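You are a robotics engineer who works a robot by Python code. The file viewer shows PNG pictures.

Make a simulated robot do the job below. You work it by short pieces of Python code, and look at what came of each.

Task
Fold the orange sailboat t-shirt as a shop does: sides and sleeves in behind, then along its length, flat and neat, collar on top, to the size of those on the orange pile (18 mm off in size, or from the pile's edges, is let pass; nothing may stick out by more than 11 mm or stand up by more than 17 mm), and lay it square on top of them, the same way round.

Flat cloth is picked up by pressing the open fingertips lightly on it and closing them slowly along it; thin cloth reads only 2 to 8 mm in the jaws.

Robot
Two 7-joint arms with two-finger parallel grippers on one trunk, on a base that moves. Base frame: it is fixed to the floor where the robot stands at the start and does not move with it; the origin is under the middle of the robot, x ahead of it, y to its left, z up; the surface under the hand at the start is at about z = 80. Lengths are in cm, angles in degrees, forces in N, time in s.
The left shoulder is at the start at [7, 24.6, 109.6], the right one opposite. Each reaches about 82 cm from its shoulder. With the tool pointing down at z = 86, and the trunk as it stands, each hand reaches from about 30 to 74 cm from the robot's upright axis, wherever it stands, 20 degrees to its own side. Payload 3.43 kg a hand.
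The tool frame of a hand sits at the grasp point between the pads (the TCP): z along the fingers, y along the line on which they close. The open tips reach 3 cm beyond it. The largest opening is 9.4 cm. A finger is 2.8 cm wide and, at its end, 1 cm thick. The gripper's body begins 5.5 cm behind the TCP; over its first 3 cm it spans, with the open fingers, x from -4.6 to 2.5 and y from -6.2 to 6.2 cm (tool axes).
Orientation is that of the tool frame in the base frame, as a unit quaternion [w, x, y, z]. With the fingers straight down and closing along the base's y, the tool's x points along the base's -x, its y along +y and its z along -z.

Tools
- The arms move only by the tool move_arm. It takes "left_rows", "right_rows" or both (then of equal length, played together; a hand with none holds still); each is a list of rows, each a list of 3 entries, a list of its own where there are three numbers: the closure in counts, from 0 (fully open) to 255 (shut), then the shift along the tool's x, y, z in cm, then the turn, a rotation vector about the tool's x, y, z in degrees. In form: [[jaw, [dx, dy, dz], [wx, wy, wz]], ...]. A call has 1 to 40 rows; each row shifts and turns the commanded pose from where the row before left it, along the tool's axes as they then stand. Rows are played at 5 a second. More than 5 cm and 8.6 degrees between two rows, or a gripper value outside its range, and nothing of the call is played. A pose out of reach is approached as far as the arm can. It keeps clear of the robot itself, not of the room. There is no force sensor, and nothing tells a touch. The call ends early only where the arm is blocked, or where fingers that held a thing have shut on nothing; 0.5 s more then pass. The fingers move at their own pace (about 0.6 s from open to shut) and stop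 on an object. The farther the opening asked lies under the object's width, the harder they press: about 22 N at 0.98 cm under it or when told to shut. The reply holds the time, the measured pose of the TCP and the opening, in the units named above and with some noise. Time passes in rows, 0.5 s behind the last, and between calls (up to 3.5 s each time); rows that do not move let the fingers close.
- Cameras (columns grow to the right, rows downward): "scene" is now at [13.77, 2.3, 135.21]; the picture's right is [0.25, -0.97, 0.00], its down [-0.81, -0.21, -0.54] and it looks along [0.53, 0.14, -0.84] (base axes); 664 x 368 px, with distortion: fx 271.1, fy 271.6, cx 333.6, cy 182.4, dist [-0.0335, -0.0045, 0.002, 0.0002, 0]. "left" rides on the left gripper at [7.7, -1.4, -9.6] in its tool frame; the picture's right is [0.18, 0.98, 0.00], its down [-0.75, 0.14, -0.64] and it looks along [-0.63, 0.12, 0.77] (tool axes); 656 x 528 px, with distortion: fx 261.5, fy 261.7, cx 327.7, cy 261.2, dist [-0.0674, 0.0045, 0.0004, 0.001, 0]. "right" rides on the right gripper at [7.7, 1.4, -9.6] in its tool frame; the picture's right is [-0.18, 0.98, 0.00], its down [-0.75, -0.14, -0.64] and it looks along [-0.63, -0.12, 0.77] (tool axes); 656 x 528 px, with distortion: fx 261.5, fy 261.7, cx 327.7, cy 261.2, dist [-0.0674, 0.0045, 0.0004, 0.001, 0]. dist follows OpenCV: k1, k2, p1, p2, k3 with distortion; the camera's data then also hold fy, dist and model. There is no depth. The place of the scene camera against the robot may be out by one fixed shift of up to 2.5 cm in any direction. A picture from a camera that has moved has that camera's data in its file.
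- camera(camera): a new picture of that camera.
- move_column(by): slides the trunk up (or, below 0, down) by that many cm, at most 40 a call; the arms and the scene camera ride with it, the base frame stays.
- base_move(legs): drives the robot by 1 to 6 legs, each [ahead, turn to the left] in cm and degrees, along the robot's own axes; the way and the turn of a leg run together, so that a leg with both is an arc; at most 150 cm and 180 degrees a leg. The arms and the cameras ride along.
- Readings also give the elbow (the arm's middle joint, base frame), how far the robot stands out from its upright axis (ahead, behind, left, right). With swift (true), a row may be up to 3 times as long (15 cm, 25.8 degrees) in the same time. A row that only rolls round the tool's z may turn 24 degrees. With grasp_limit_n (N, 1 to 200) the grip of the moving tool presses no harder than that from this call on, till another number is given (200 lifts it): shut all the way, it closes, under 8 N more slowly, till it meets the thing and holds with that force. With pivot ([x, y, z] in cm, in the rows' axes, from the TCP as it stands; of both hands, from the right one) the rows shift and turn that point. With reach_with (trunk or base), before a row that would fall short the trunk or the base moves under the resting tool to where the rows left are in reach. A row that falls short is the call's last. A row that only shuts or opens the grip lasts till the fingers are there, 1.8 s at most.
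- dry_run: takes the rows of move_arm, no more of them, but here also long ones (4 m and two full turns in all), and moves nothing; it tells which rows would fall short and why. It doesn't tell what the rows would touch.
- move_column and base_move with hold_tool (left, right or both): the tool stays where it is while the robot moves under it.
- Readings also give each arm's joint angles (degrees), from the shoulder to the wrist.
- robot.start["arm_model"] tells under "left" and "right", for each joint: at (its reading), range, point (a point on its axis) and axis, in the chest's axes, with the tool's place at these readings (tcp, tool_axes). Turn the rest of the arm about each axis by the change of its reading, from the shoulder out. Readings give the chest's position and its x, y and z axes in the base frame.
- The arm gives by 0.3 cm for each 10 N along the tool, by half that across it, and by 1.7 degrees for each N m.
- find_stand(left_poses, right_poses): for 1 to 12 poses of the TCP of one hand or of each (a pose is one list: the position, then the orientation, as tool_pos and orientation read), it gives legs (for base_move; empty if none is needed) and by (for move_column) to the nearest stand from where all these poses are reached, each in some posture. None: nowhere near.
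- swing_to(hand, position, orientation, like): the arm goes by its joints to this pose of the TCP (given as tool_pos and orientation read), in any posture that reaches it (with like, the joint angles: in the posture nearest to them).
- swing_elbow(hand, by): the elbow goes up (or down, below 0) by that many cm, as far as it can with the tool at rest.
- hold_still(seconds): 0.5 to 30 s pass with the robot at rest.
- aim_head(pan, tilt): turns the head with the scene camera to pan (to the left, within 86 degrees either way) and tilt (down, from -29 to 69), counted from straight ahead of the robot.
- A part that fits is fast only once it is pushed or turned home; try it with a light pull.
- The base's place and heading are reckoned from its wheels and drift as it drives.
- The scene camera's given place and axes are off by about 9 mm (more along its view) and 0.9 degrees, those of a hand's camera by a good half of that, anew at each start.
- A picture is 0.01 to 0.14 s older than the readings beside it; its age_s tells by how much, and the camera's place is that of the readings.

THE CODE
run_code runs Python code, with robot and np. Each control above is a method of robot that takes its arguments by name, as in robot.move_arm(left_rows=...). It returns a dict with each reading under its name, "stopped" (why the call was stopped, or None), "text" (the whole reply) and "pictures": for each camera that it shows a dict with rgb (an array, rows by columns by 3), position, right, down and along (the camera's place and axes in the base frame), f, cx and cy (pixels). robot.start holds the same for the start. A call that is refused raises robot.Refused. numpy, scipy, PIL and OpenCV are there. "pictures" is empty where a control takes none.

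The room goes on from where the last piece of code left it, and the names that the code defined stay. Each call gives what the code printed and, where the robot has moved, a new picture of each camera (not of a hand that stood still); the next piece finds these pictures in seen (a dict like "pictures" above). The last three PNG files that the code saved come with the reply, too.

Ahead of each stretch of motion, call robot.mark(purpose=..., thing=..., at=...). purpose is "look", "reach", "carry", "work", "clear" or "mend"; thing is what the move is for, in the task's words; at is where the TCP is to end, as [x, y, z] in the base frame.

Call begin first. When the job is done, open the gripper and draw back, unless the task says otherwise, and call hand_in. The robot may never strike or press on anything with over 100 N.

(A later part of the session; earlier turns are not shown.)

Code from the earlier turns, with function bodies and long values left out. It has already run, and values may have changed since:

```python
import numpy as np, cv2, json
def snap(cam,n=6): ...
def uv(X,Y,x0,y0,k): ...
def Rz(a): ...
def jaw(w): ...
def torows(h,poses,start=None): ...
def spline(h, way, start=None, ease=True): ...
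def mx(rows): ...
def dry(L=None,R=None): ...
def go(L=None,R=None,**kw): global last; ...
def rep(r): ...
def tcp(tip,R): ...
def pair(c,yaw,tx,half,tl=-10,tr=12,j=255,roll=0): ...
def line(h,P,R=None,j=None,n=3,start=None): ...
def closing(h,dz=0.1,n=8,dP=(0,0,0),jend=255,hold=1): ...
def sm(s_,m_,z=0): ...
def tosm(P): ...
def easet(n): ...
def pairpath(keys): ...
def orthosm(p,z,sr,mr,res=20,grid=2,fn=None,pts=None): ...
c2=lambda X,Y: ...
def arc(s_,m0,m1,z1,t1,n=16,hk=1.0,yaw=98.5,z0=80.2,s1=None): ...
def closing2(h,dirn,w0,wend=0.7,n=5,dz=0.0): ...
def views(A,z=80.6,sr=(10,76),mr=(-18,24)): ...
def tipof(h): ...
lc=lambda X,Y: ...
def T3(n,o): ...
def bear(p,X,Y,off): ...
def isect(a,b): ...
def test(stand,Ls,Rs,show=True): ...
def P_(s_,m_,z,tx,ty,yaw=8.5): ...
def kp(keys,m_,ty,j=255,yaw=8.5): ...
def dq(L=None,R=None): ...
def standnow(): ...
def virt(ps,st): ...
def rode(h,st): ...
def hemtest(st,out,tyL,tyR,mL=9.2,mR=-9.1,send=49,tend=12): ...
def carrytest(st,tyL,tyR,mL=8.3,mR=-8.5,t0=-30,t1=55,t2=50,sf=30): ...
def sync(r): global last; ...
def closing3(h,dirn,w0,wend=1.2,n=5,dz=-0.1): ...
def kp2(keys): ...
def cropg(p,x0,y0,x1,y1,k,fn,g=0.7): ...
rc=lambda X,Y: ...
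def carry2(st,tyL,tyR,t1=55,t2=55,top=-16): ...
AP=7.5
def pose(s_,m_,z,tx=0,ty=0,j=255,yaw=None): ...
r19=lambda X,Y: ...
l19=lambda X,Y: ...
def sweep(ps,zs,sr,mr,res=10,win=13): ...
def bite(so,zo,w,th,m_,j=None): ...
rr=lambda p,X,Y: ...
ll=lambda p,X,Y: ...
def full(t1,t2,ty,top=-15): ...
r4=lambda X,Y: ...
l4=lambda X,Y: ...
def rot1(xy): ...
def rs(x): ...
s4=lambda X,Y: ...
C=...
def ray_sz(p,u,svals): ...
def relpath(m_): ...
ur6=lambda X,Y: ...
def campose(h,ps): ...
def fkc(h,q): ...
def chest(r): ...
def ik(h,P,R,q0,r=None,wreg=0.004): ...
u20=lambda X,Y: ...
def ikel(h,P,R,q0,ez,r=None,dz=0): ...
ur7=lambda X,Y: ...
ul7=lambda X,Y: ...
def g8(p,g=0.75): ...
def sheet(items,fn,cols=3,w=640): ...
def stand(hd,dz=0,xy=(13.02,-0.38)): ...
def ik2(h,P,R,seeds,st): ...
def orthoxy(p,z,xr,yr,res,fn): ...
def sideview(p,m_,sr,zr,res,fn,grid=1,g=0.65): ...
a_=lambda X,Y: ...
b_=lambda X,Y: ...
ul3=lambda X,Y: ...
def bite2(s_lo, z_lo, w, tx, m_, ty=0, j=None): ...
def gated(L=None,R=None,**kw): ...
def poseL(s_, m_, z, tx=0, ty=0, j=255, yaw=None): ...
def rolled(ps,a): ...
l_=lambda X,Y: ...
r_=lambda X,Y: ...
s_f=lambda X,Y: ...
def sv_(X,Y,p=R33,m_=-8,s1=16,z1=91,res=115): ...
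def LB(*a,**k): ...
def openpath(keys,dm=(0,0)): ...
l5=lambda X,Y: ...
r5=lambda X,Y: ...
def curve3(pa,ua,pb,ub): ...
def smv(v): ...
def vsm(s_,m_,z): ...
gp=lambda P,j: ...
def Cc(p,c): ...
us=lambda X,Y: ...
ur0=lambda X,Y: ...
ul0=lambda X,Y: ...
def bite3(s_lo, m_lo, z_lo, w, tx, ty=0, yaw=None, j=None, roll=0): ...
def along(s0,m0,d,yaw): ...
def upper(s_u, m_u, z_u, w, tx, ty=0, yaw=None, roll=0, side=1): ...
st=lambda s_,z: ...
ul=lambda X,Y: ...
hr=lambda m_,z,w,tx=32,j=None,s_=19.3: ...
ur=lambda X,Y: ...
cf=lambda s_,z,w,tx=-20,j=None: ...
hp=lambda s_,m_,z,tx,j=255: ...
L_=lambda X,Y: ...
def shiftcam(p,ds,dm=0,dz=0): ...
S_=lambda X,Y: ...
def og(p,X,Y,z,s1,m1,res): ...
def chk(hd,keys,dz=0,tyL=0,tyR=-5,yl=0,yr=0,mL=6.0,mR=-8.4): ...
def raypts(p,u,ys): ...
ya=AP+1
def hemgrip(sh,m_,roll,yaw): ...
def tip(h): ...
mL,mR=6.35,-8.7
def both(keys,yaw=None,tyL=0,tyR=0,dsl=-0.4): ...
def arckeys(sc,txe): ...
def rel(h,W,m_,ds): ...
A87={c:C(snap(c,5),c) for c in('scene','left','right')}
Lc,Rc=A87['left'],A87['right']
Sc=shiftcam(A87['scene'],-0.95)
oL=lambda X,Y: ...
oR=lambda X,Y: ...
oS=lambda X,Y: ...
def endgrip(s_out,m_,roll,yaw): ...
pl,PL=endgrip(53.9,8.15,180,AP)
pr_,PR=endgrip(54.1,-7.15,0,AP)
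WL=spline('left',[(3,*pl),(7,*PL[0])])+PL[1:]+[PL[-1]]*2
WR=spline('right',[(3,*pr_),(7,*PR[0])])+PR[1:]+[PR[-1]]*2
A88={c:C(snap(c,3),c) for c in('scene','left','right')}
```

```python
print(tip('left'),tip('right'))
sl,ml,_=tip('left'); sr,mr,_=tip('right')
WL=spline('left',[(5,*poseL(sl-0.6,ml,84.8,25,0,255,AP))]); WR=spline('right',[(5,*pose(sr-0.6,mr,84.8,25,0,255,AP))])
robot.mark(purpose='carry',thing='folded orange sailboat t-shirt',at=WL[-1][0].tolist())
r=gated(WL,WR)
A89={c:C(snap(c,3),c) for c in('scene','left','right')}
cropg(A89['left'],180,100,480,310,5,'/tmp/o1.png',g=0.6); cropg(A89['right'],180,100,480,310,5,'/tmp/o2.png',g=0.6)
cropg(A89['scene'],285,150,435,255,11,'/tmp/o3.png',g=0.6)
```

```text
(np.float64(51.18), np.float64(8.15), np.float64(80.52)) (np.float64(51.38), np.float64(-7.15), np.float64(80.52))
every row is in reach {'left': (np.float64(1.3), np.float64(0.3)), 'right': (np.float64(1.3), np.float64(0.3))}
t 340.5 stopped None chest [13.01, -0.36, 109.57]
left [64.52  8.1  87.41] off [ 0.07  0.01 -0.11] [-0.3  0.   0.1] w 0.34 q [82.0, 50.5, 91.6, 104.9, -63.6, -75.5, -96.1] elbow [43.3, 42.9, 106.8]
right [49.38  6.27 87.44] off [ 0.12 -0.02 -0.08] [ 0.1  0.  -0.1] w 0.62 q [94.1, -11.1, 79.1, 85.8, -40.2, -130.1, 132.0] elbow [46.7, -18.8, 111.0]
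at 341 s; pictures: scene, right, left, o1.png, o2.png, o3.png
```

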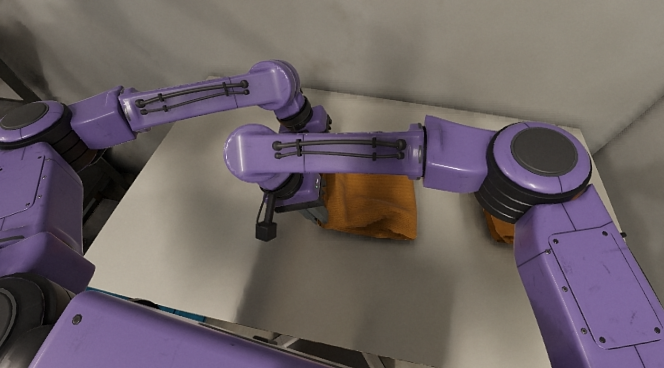

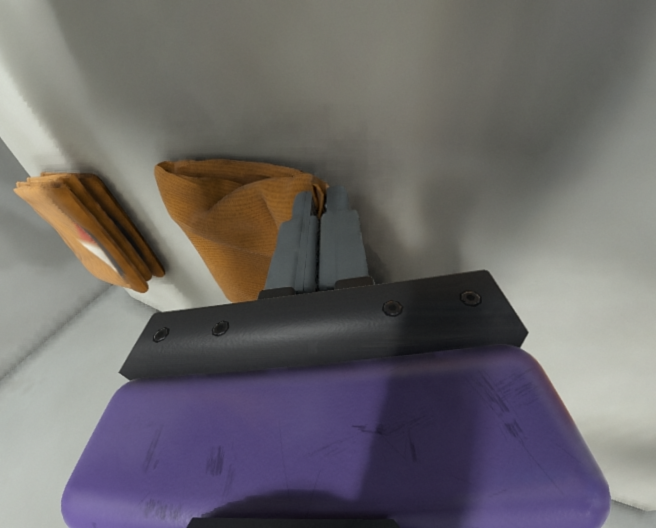

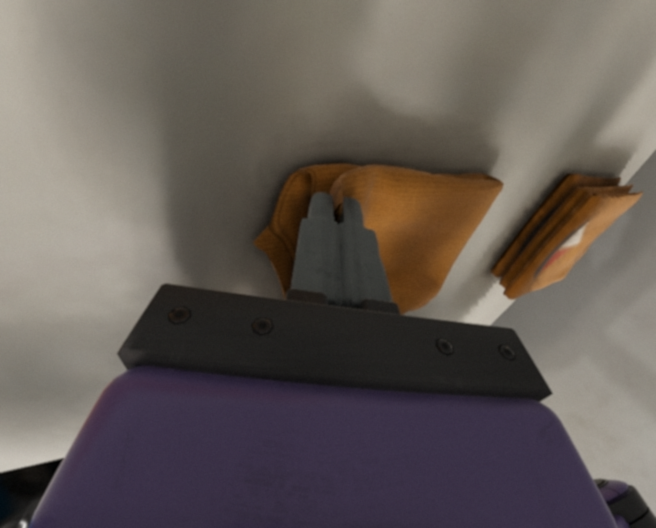

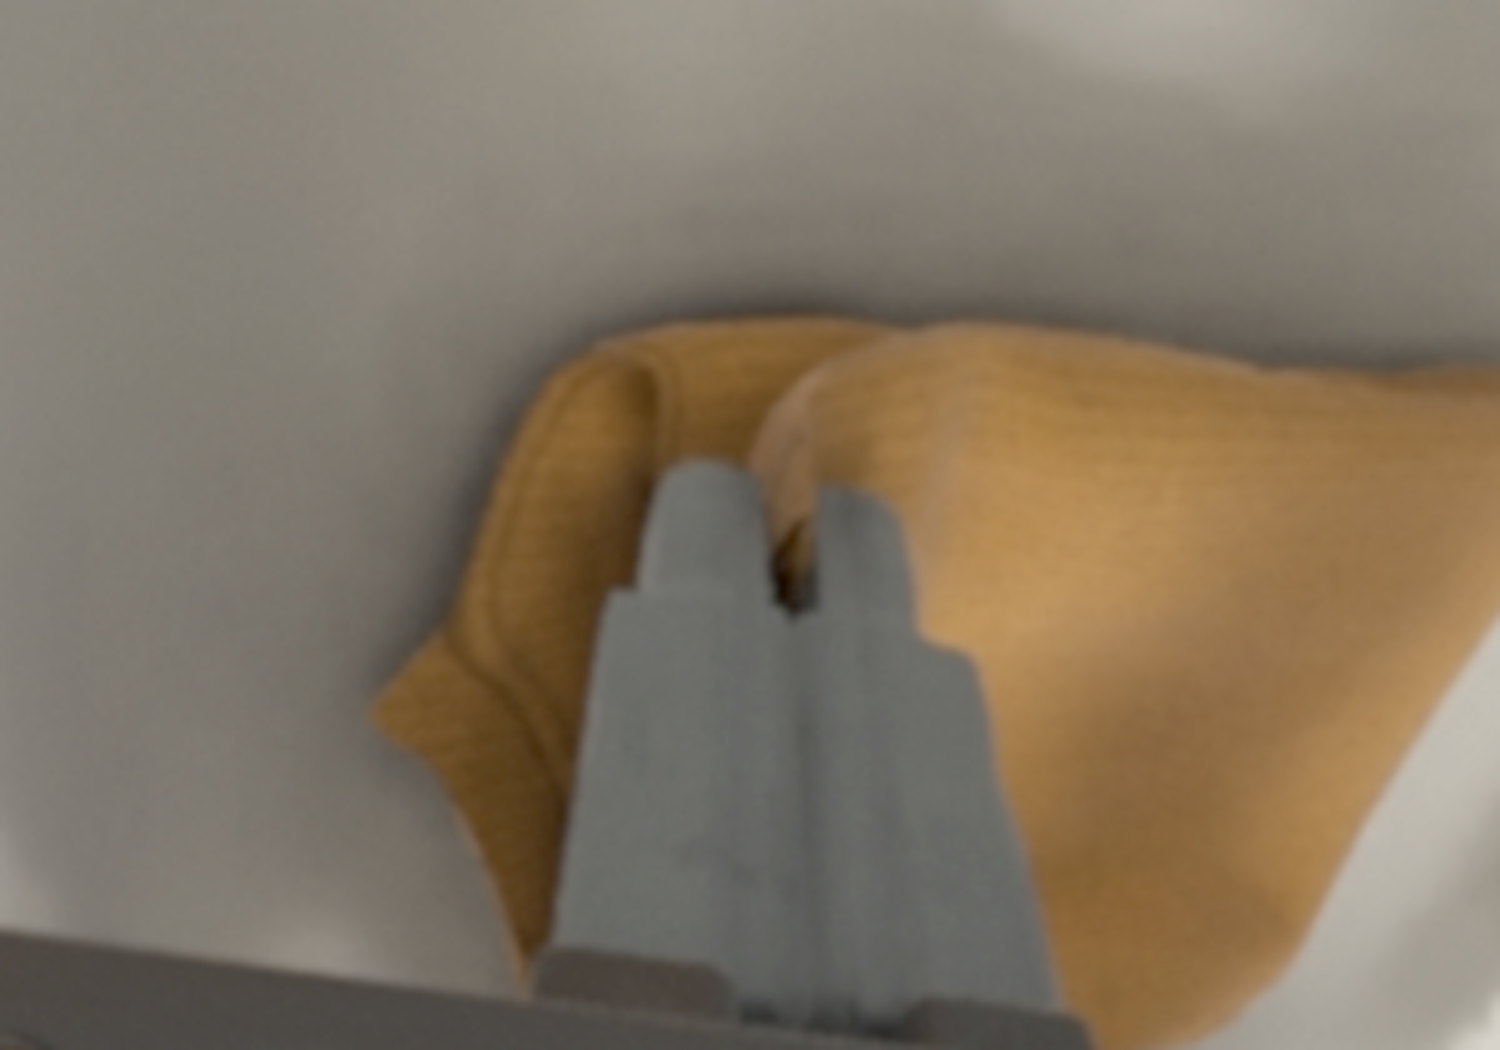

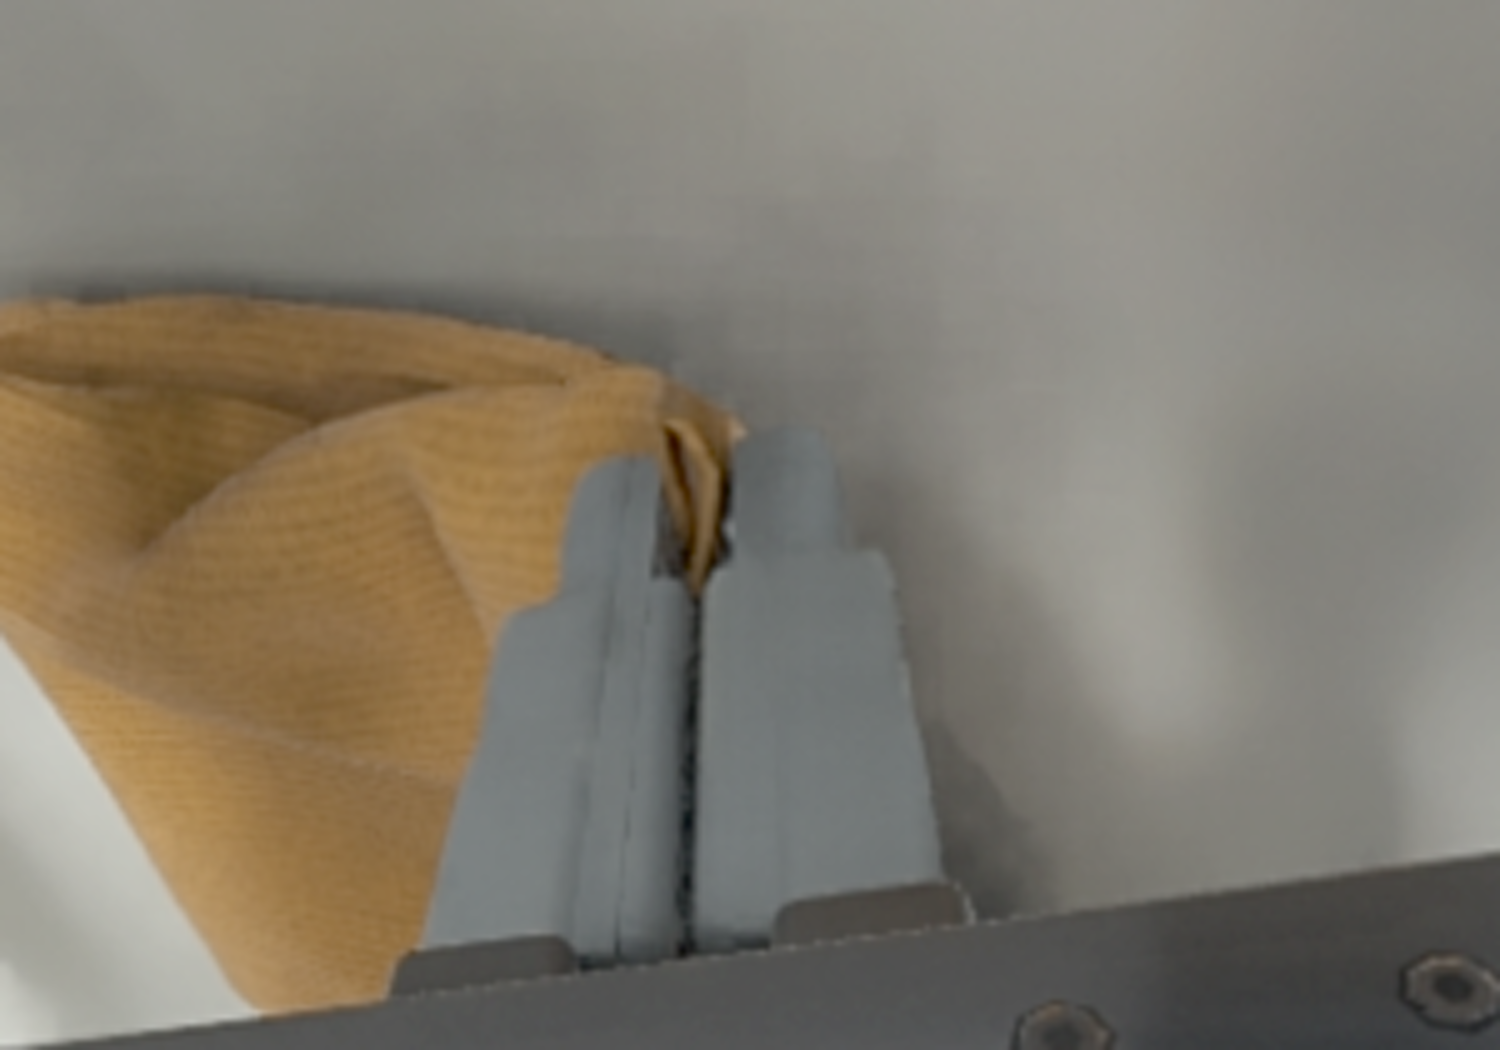

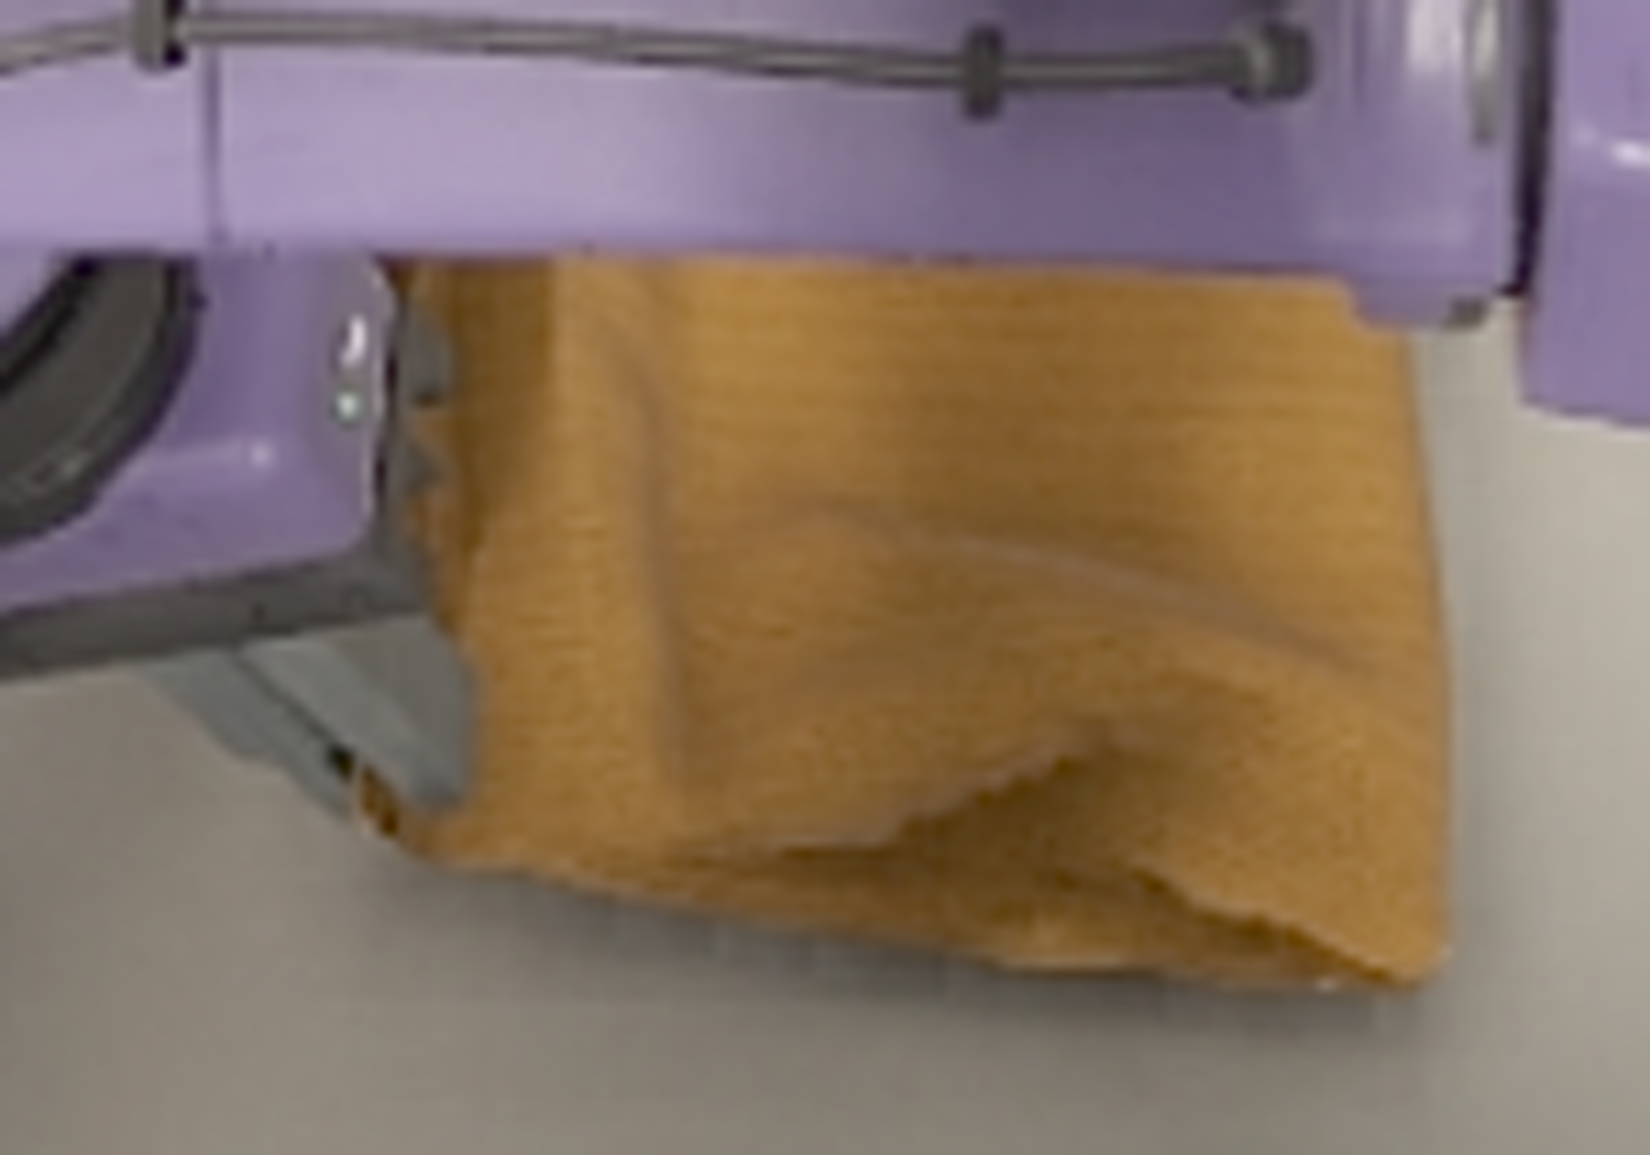

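```python
orthosm(A89['left'],80.4,(42,58),(0,14),res=70,grid=1,fn='/tmp/o1.png')
print(tosm(A89['left']['position']).round(1),A89['left']['position'][2].round(1))
```

```text
[57.5 15.2] 95.4
at 341 s; pictures: o1.png
```

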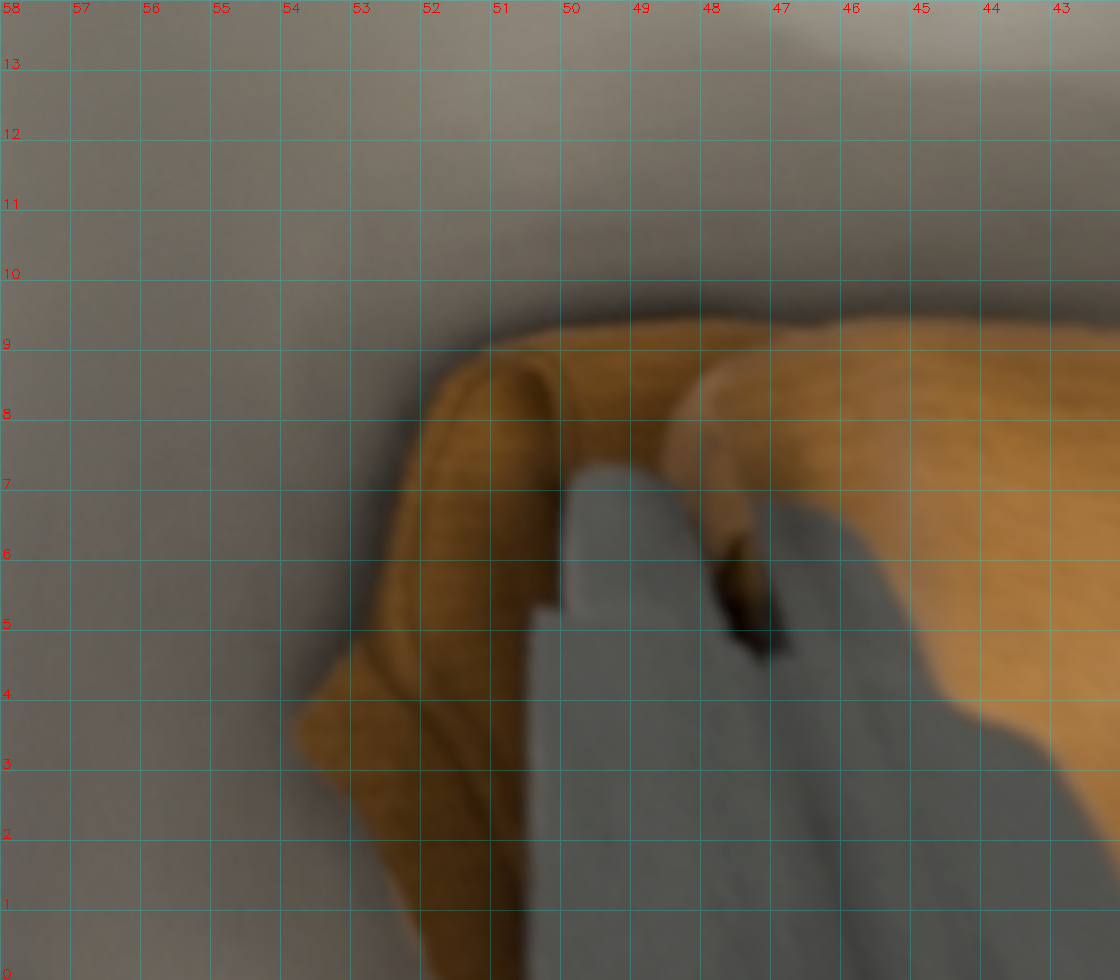

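```python
ml=7.7
W=spline('left',[(4,*poseL(48.8,ml,82.5,14,0,255,AP))])
o=bite3(52.1,ml,82.2,4.2,10,0,AP,None,180)
W+=spline('left',[(3,*o)],start=W[-1],ease=False)
K=[(0.0,4.2,10),(0.65,3.3,11),(1.3,2.4,13),(1.95,1.5,16),(2.6,0.6,18)]
P=[bite3(52.0-d,ml,79.92+1.1*np.sin(np.radians(t)),w,t,0,AP,(None if w>0.65 else 255),180) for d,w,t in K]
W+=spline('left',[(4,*P[0])],start=W[-1])+P[1:]+[P[-1]]*2
W+=spline('left',[(5,*poseL(49.0,ml,84.8,22,0,255,AP))],start=W[-1])
robot.mark(purpose='mend',thing='far shoulder of the folded orange sailboat t-shirt',at=W[-1][0].tolist())
r=gated(W)
A90={c:C(snap(c,3),c) for c in('scene','left','right')}
cropg(A90['left'],180,100,480,310,5,'/tmp/o1.png',g=0.6)
```

```text
every row is in reach {'left': (np.float64(1.31), np.float64(4.04))}
t 345.4 stopped None chest [13.01, -0.37, 109.59]
left [64.29  6.25 87.46] off [ 0.06 -0.07 -0.12] [ 0.3 -0.1 -0.1] w 0.45 q [84.3, 46.1, 89.6, 103.7, -64.5, -78.4, -90.9] elbow [44.8, 41.1, 107.4]
right [49.34  6.27 87.47] off [ 0.08 -0.02 -0.05] [ 0.1  0.  -0.1] w 0.62 q [94.2, -11.1, 79.1, 85.8, -40.1, -130.1, 132.0] elbow [46.7, -18.7, 111.1]
at 345 s; pictures: scene, left, o1.png
```

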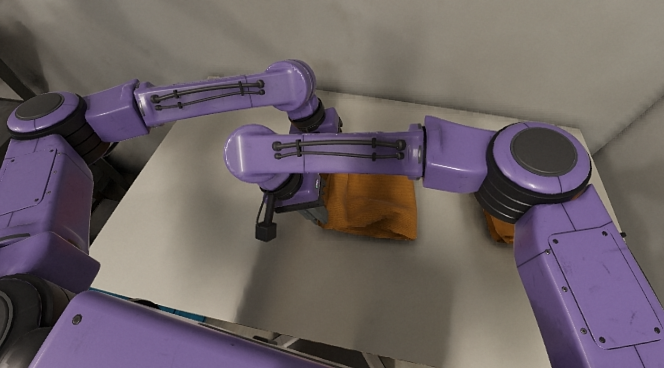

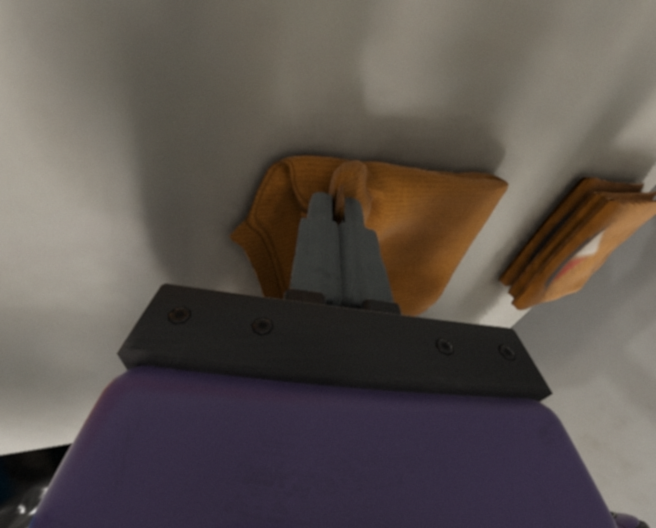

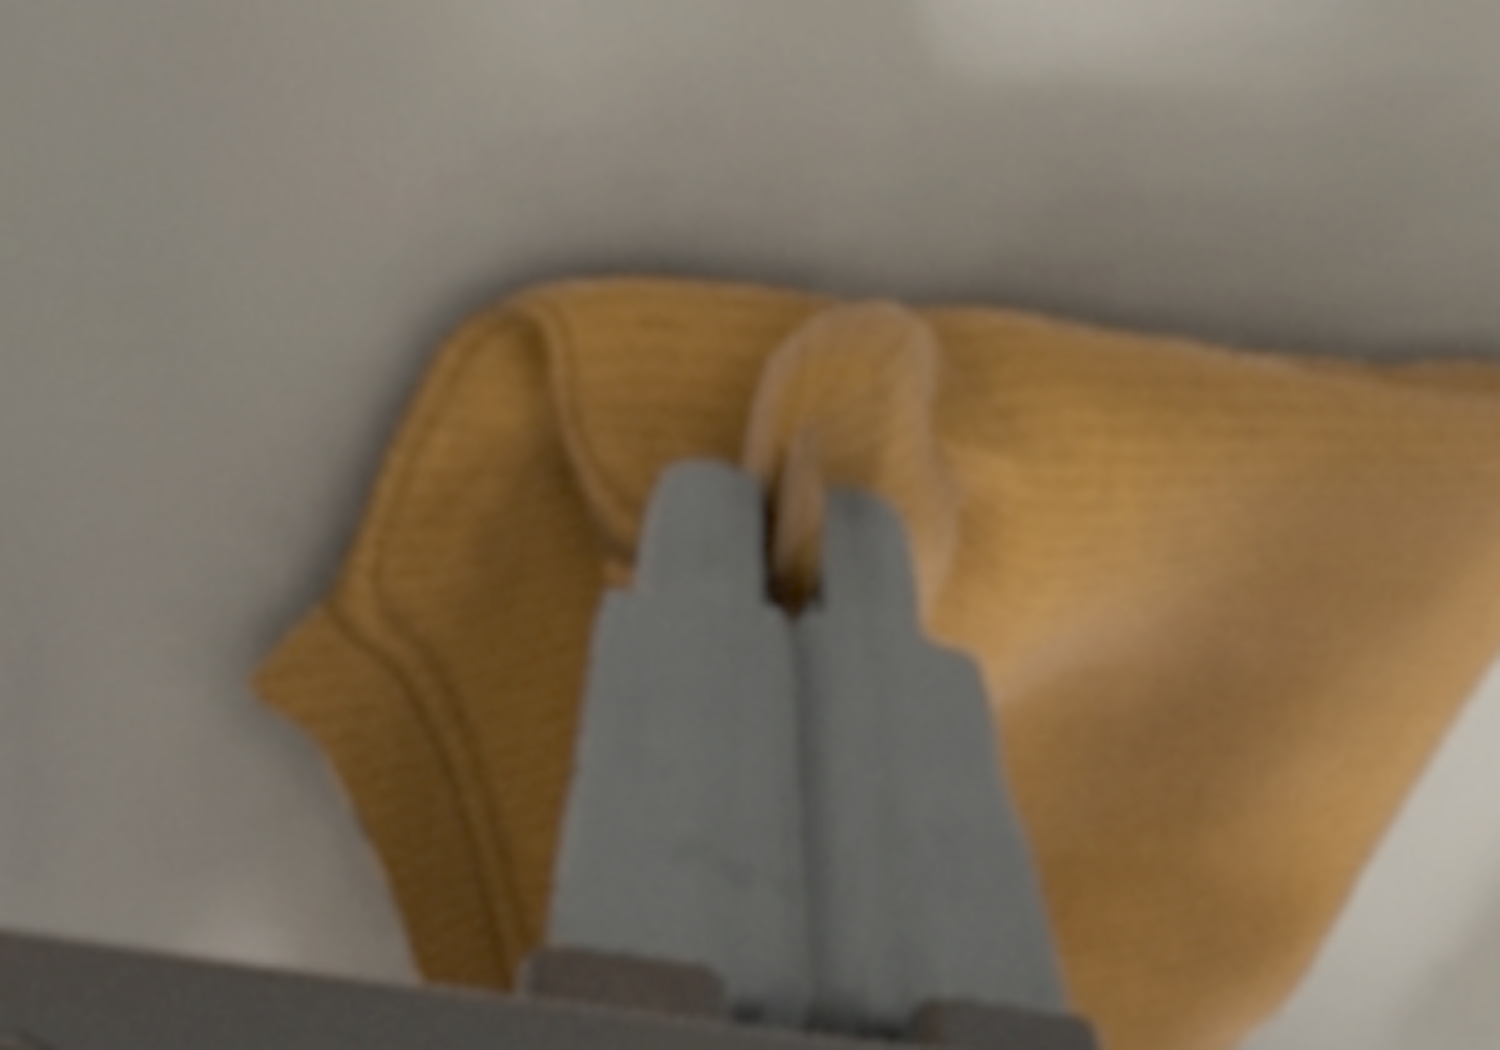

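```python
W=spline('left',[(4,*poseL(48.0,ml,82.6,20,0,255,AP))])
W+=spline('left',[(3,*poseL(49.0,ml,82.9,14,0,jaw(3.0),AP))],start=W[-1],ease=False)
W+=spline('left',[(4,*bite3(54.0,7.3,84.6,6.0,8,0,AP,None,180))],start=W[-1])
robot.mark(purpose='mend',thing='far shoulder of the folded orange sailboat t-shirt',at=W[-1][0].tolist())
r=gated(W)
A91={c:C(snap(c,4),c) for c in('scene','left','right')}
cropg(A91['left'],180,100,480,310,5,'/tmp/o1.png',g=0.6)
orthosm(A91['left'],81.2,(40,58),(-2,14),res=62,grid=1,fn='/tmp/o2.png')
print(tosm(A91['left']['position']).round(1),A91['left']['position'][2].round(1))
```

```text
every row is in reach {'left': (np.float64(1.03), np.float64(2.21))}
t 347.8 stopped None chest [13.01, -0.36, 109.58]
left [63.72  7.55 87.88] off [ 0.06 -0.03 -0.11] [-0.1  0.3 -0. ] w 5.99 q [91.1, 40.8, 84.1, 101.6, -59.9, -92.3, -81.1] elbow [46.4, 38.9, 109.8]
right [49.35  6.31 87.45] off [ 0.09  0.02 -0.07] [ 0.1  0.  -0.1] w 0.62 q [94.1, -11.2, 79.0, 85.7, -40.1, -130.1, 132.0] elbow [46.7, -18.7, 111.0]
[54.4 14.4] 97.1
at 348 s; pictures: scene, left, o1.png, o2.png
```

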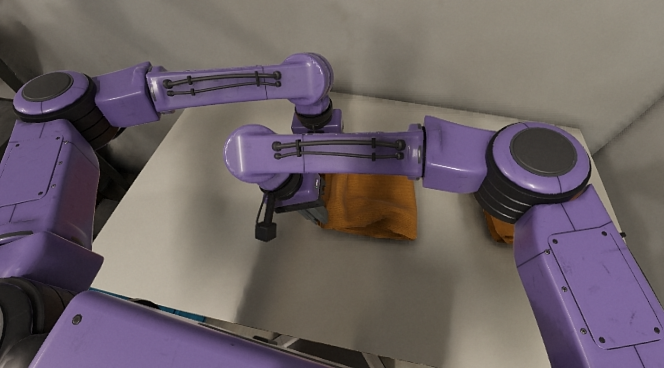

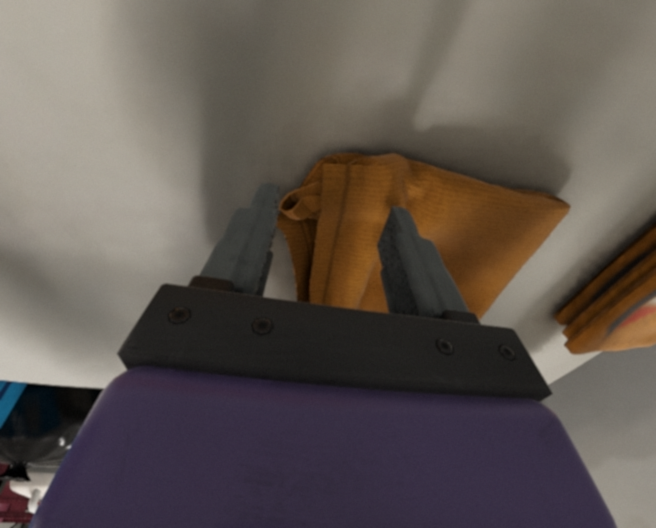

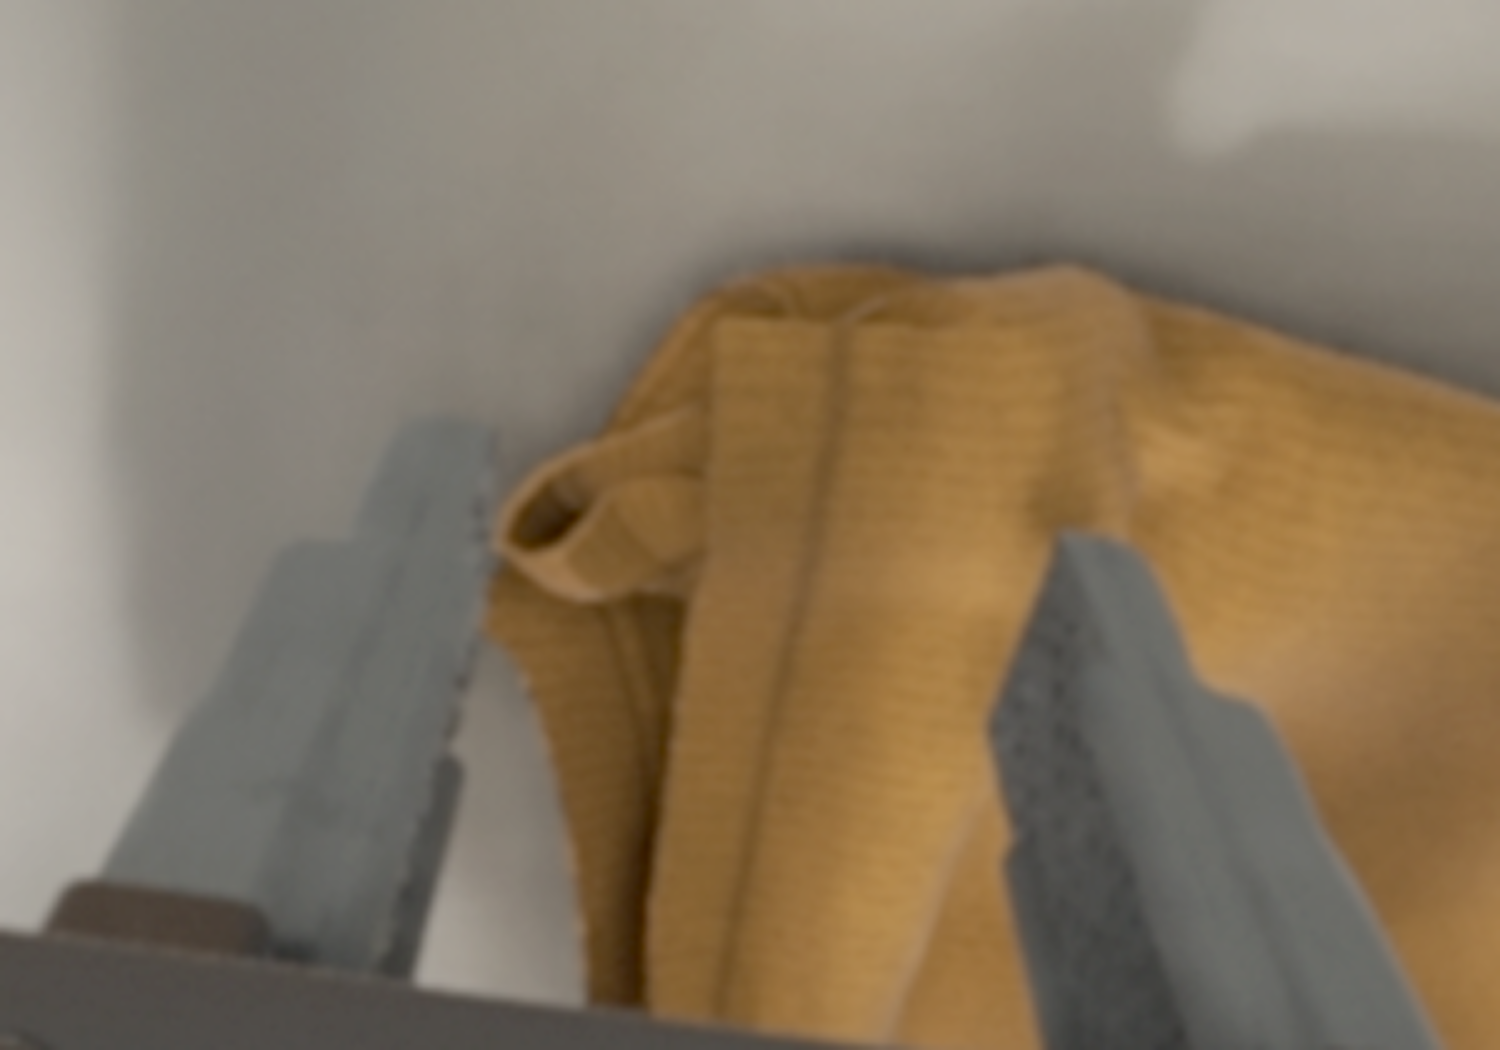

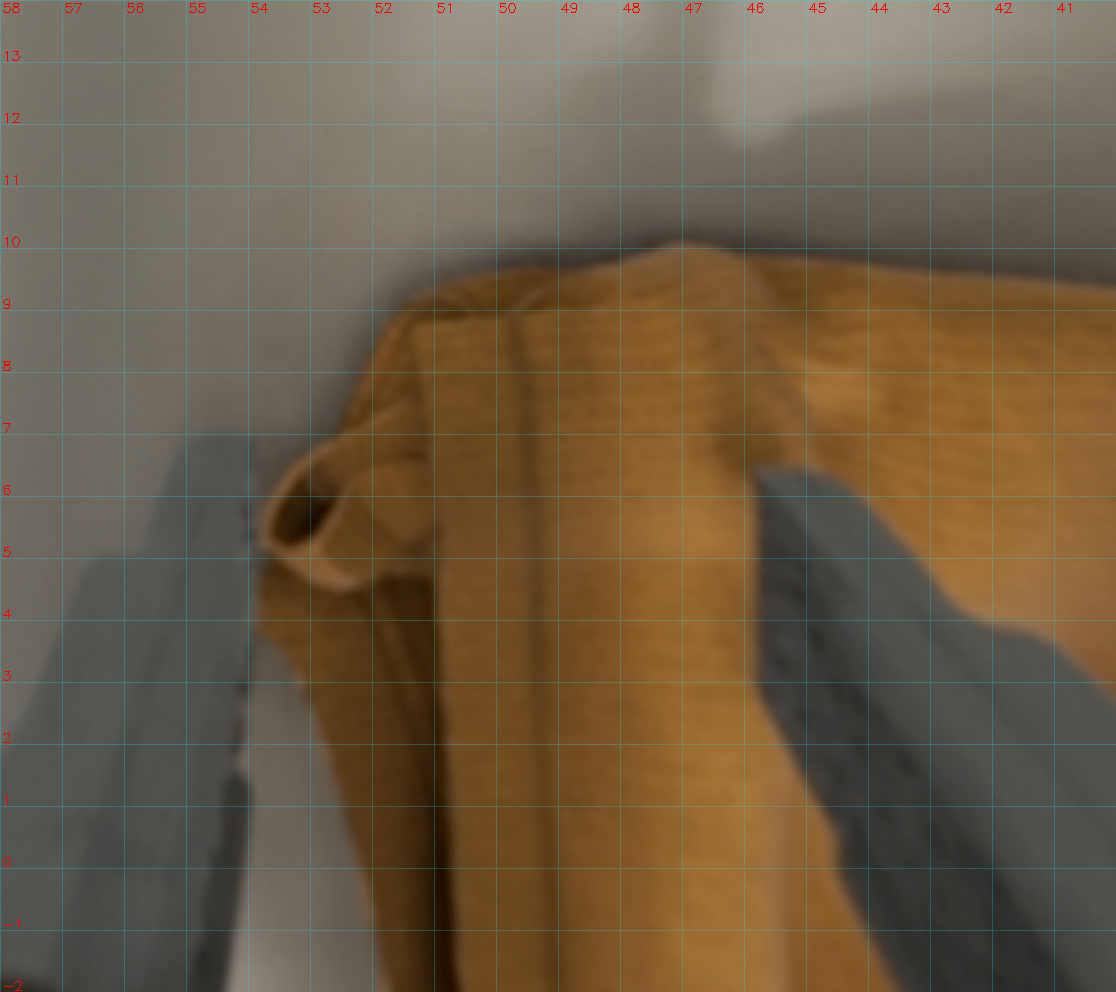

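```python
yc=AP-24
def cg(d,w,t,z=None,j=None):
    s_,m_=along(50.3,8.3,d,yc)
    return bite3(s_,m_,(79.93+1.1*np.sin(np.radians(t))) if z is None else z,w,t,0,yc,j,180)
print(along(50.3,8.3,2.7,yc))
W=spline('left',[(4,*cg(2.9,5.5,8,83.4)),(8,*cg(2.8,5.4,8))])+[cg(2.0,4.55,9),cg(1.2,3.7,10.5),cg(0.4,2.85,12),cg(-0.3,2.1,14)]
robot.mark(purpose='mend',thing='far shoulder of the folded orange sailboat t-shirt',at=W[-1][0].tolist())
r=gated(W)
A92={c:C(snap(c,4),c) for c in('left',)}
cropg(A92['left'],220,130,440,310,7,'/tmp/o1.png',g=0.55)
```

```text
(np.float64(52.76657273563502), np.float64(9.398188936304662))
every row is in reach {'left': (np.float64(1.08), np.float64(7.56))}
t 350.7 stopped None chest [12.95, -0.36, 109.62]
left [64.72  6.05 83.59] off [0.09 0.05 0.23] [-0.2 -0.4  0.1] w 2.13 q [80.8, 38.2, 89.5, 94.1, -61.3, -88.8, -112.3] elbow [46.7, 37.8, 105.7]
right [49.31  6.32 87.48] off [ 0.05  0.03 -0.04] [ 0.1 -0.1 -0.1] w 0.62 q [94.1, -11.2, 79.0, 85.7, -40.2, -130.0, 132.0] elbow [46.7, -18.7, 111.0]
at 351 s; pictures: scene, left, o1.png
```

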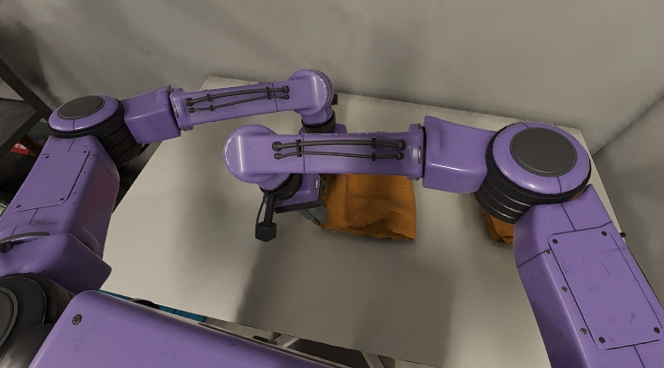

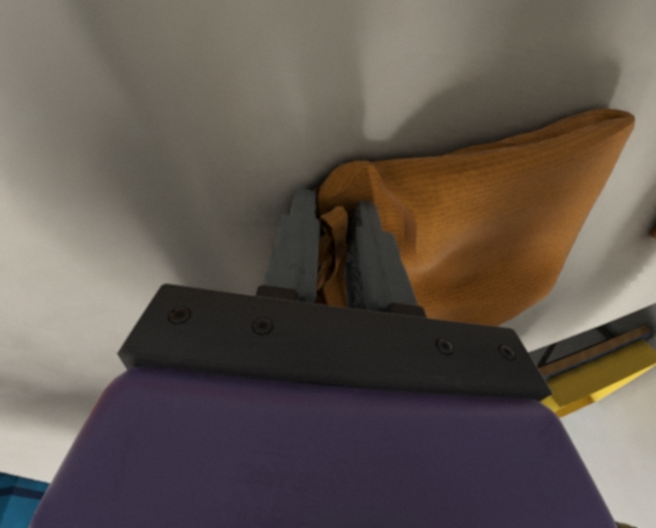

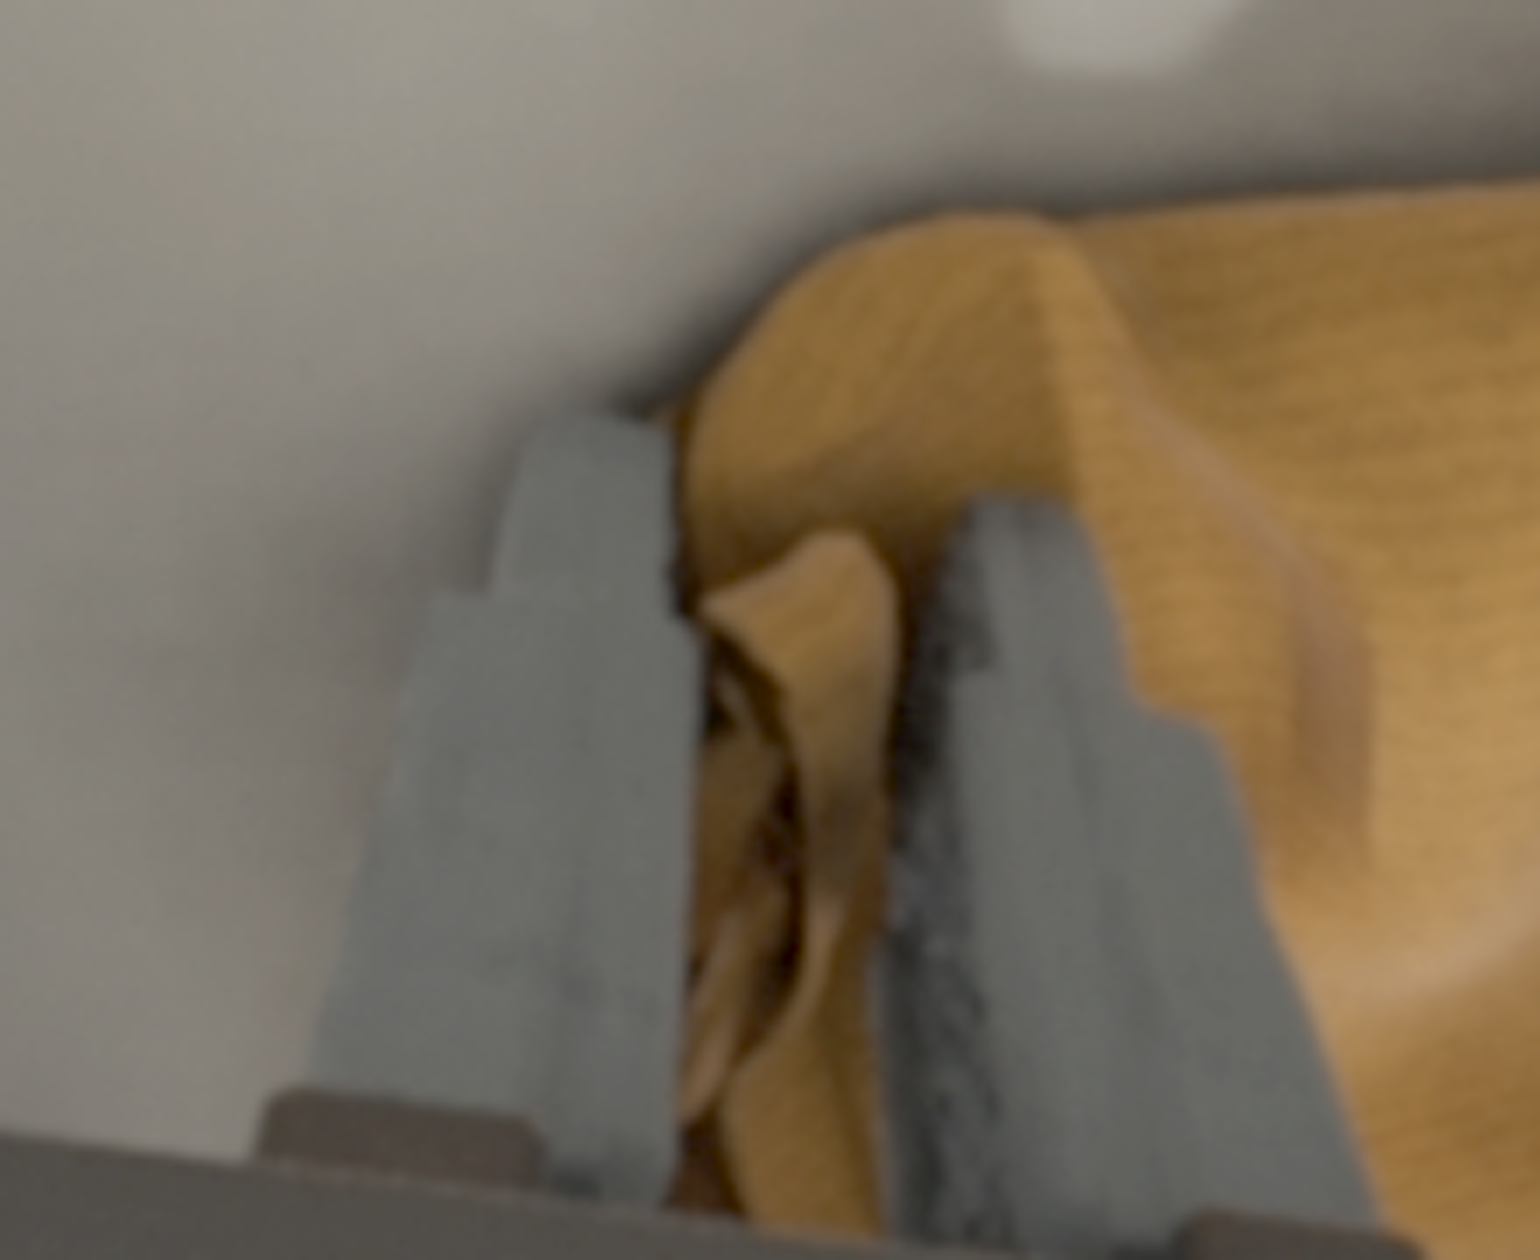

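```python
W=[cg(-0.95,1.45,17),cg(-1.5,0.8,20,None,255)]; W+=[W[-1]]*2
s_,m_=along(50.3,8.3,-1.8,yc)
W+=spline('left',[(5,*poseL(s_,m_,84.8,22,0,255,yc+4))],start=W[-1])
robot.mark(purpose='mend',thing='far shoulder of the folded orange sailboat t-shirt',at=W[-1][0].tolist())
r=gated(W)
A93={c:C(snap(c,4),c) for c in('scene','left','right')}
cropg(A93['left'],180,100,480,310,5,'/tmp/o1.png',g=0.55); print(tip('left'),tip('right'))
```

```text
every row is in reach {'left': (np.float64(1.29), np.float64(3.0))}
t 353.0 stopped None chest [13.02, -0.36, 109.62]
left [64.59  5.93 87.45] off [ 0.06 -0.01 -0.13] [ 0.1  0.2 -0.2] w 0.45 q [82.6, 42.2, 92.1, 96.3, -54.4, -86.2, -112.7] elbow [45.8, 39.5, 106.7]
right [49.36  6.31 87.45] off [ 0.1   0.02 -0.07] [ 0.1  0.  -0.1] w 0.62 q [94.1, -11.2, 79.0, 85.7, -40.2, -130.0, 132.0] elbow [46.7, -18.7, 111.1]
(np.float64(48.66), np.float64(7.57), np.float64(84.8)) (np.float64(50.78), np.float64(-7.15), np.float64(84.8))
at 355 s; pictures: scene, left, o1.png
```

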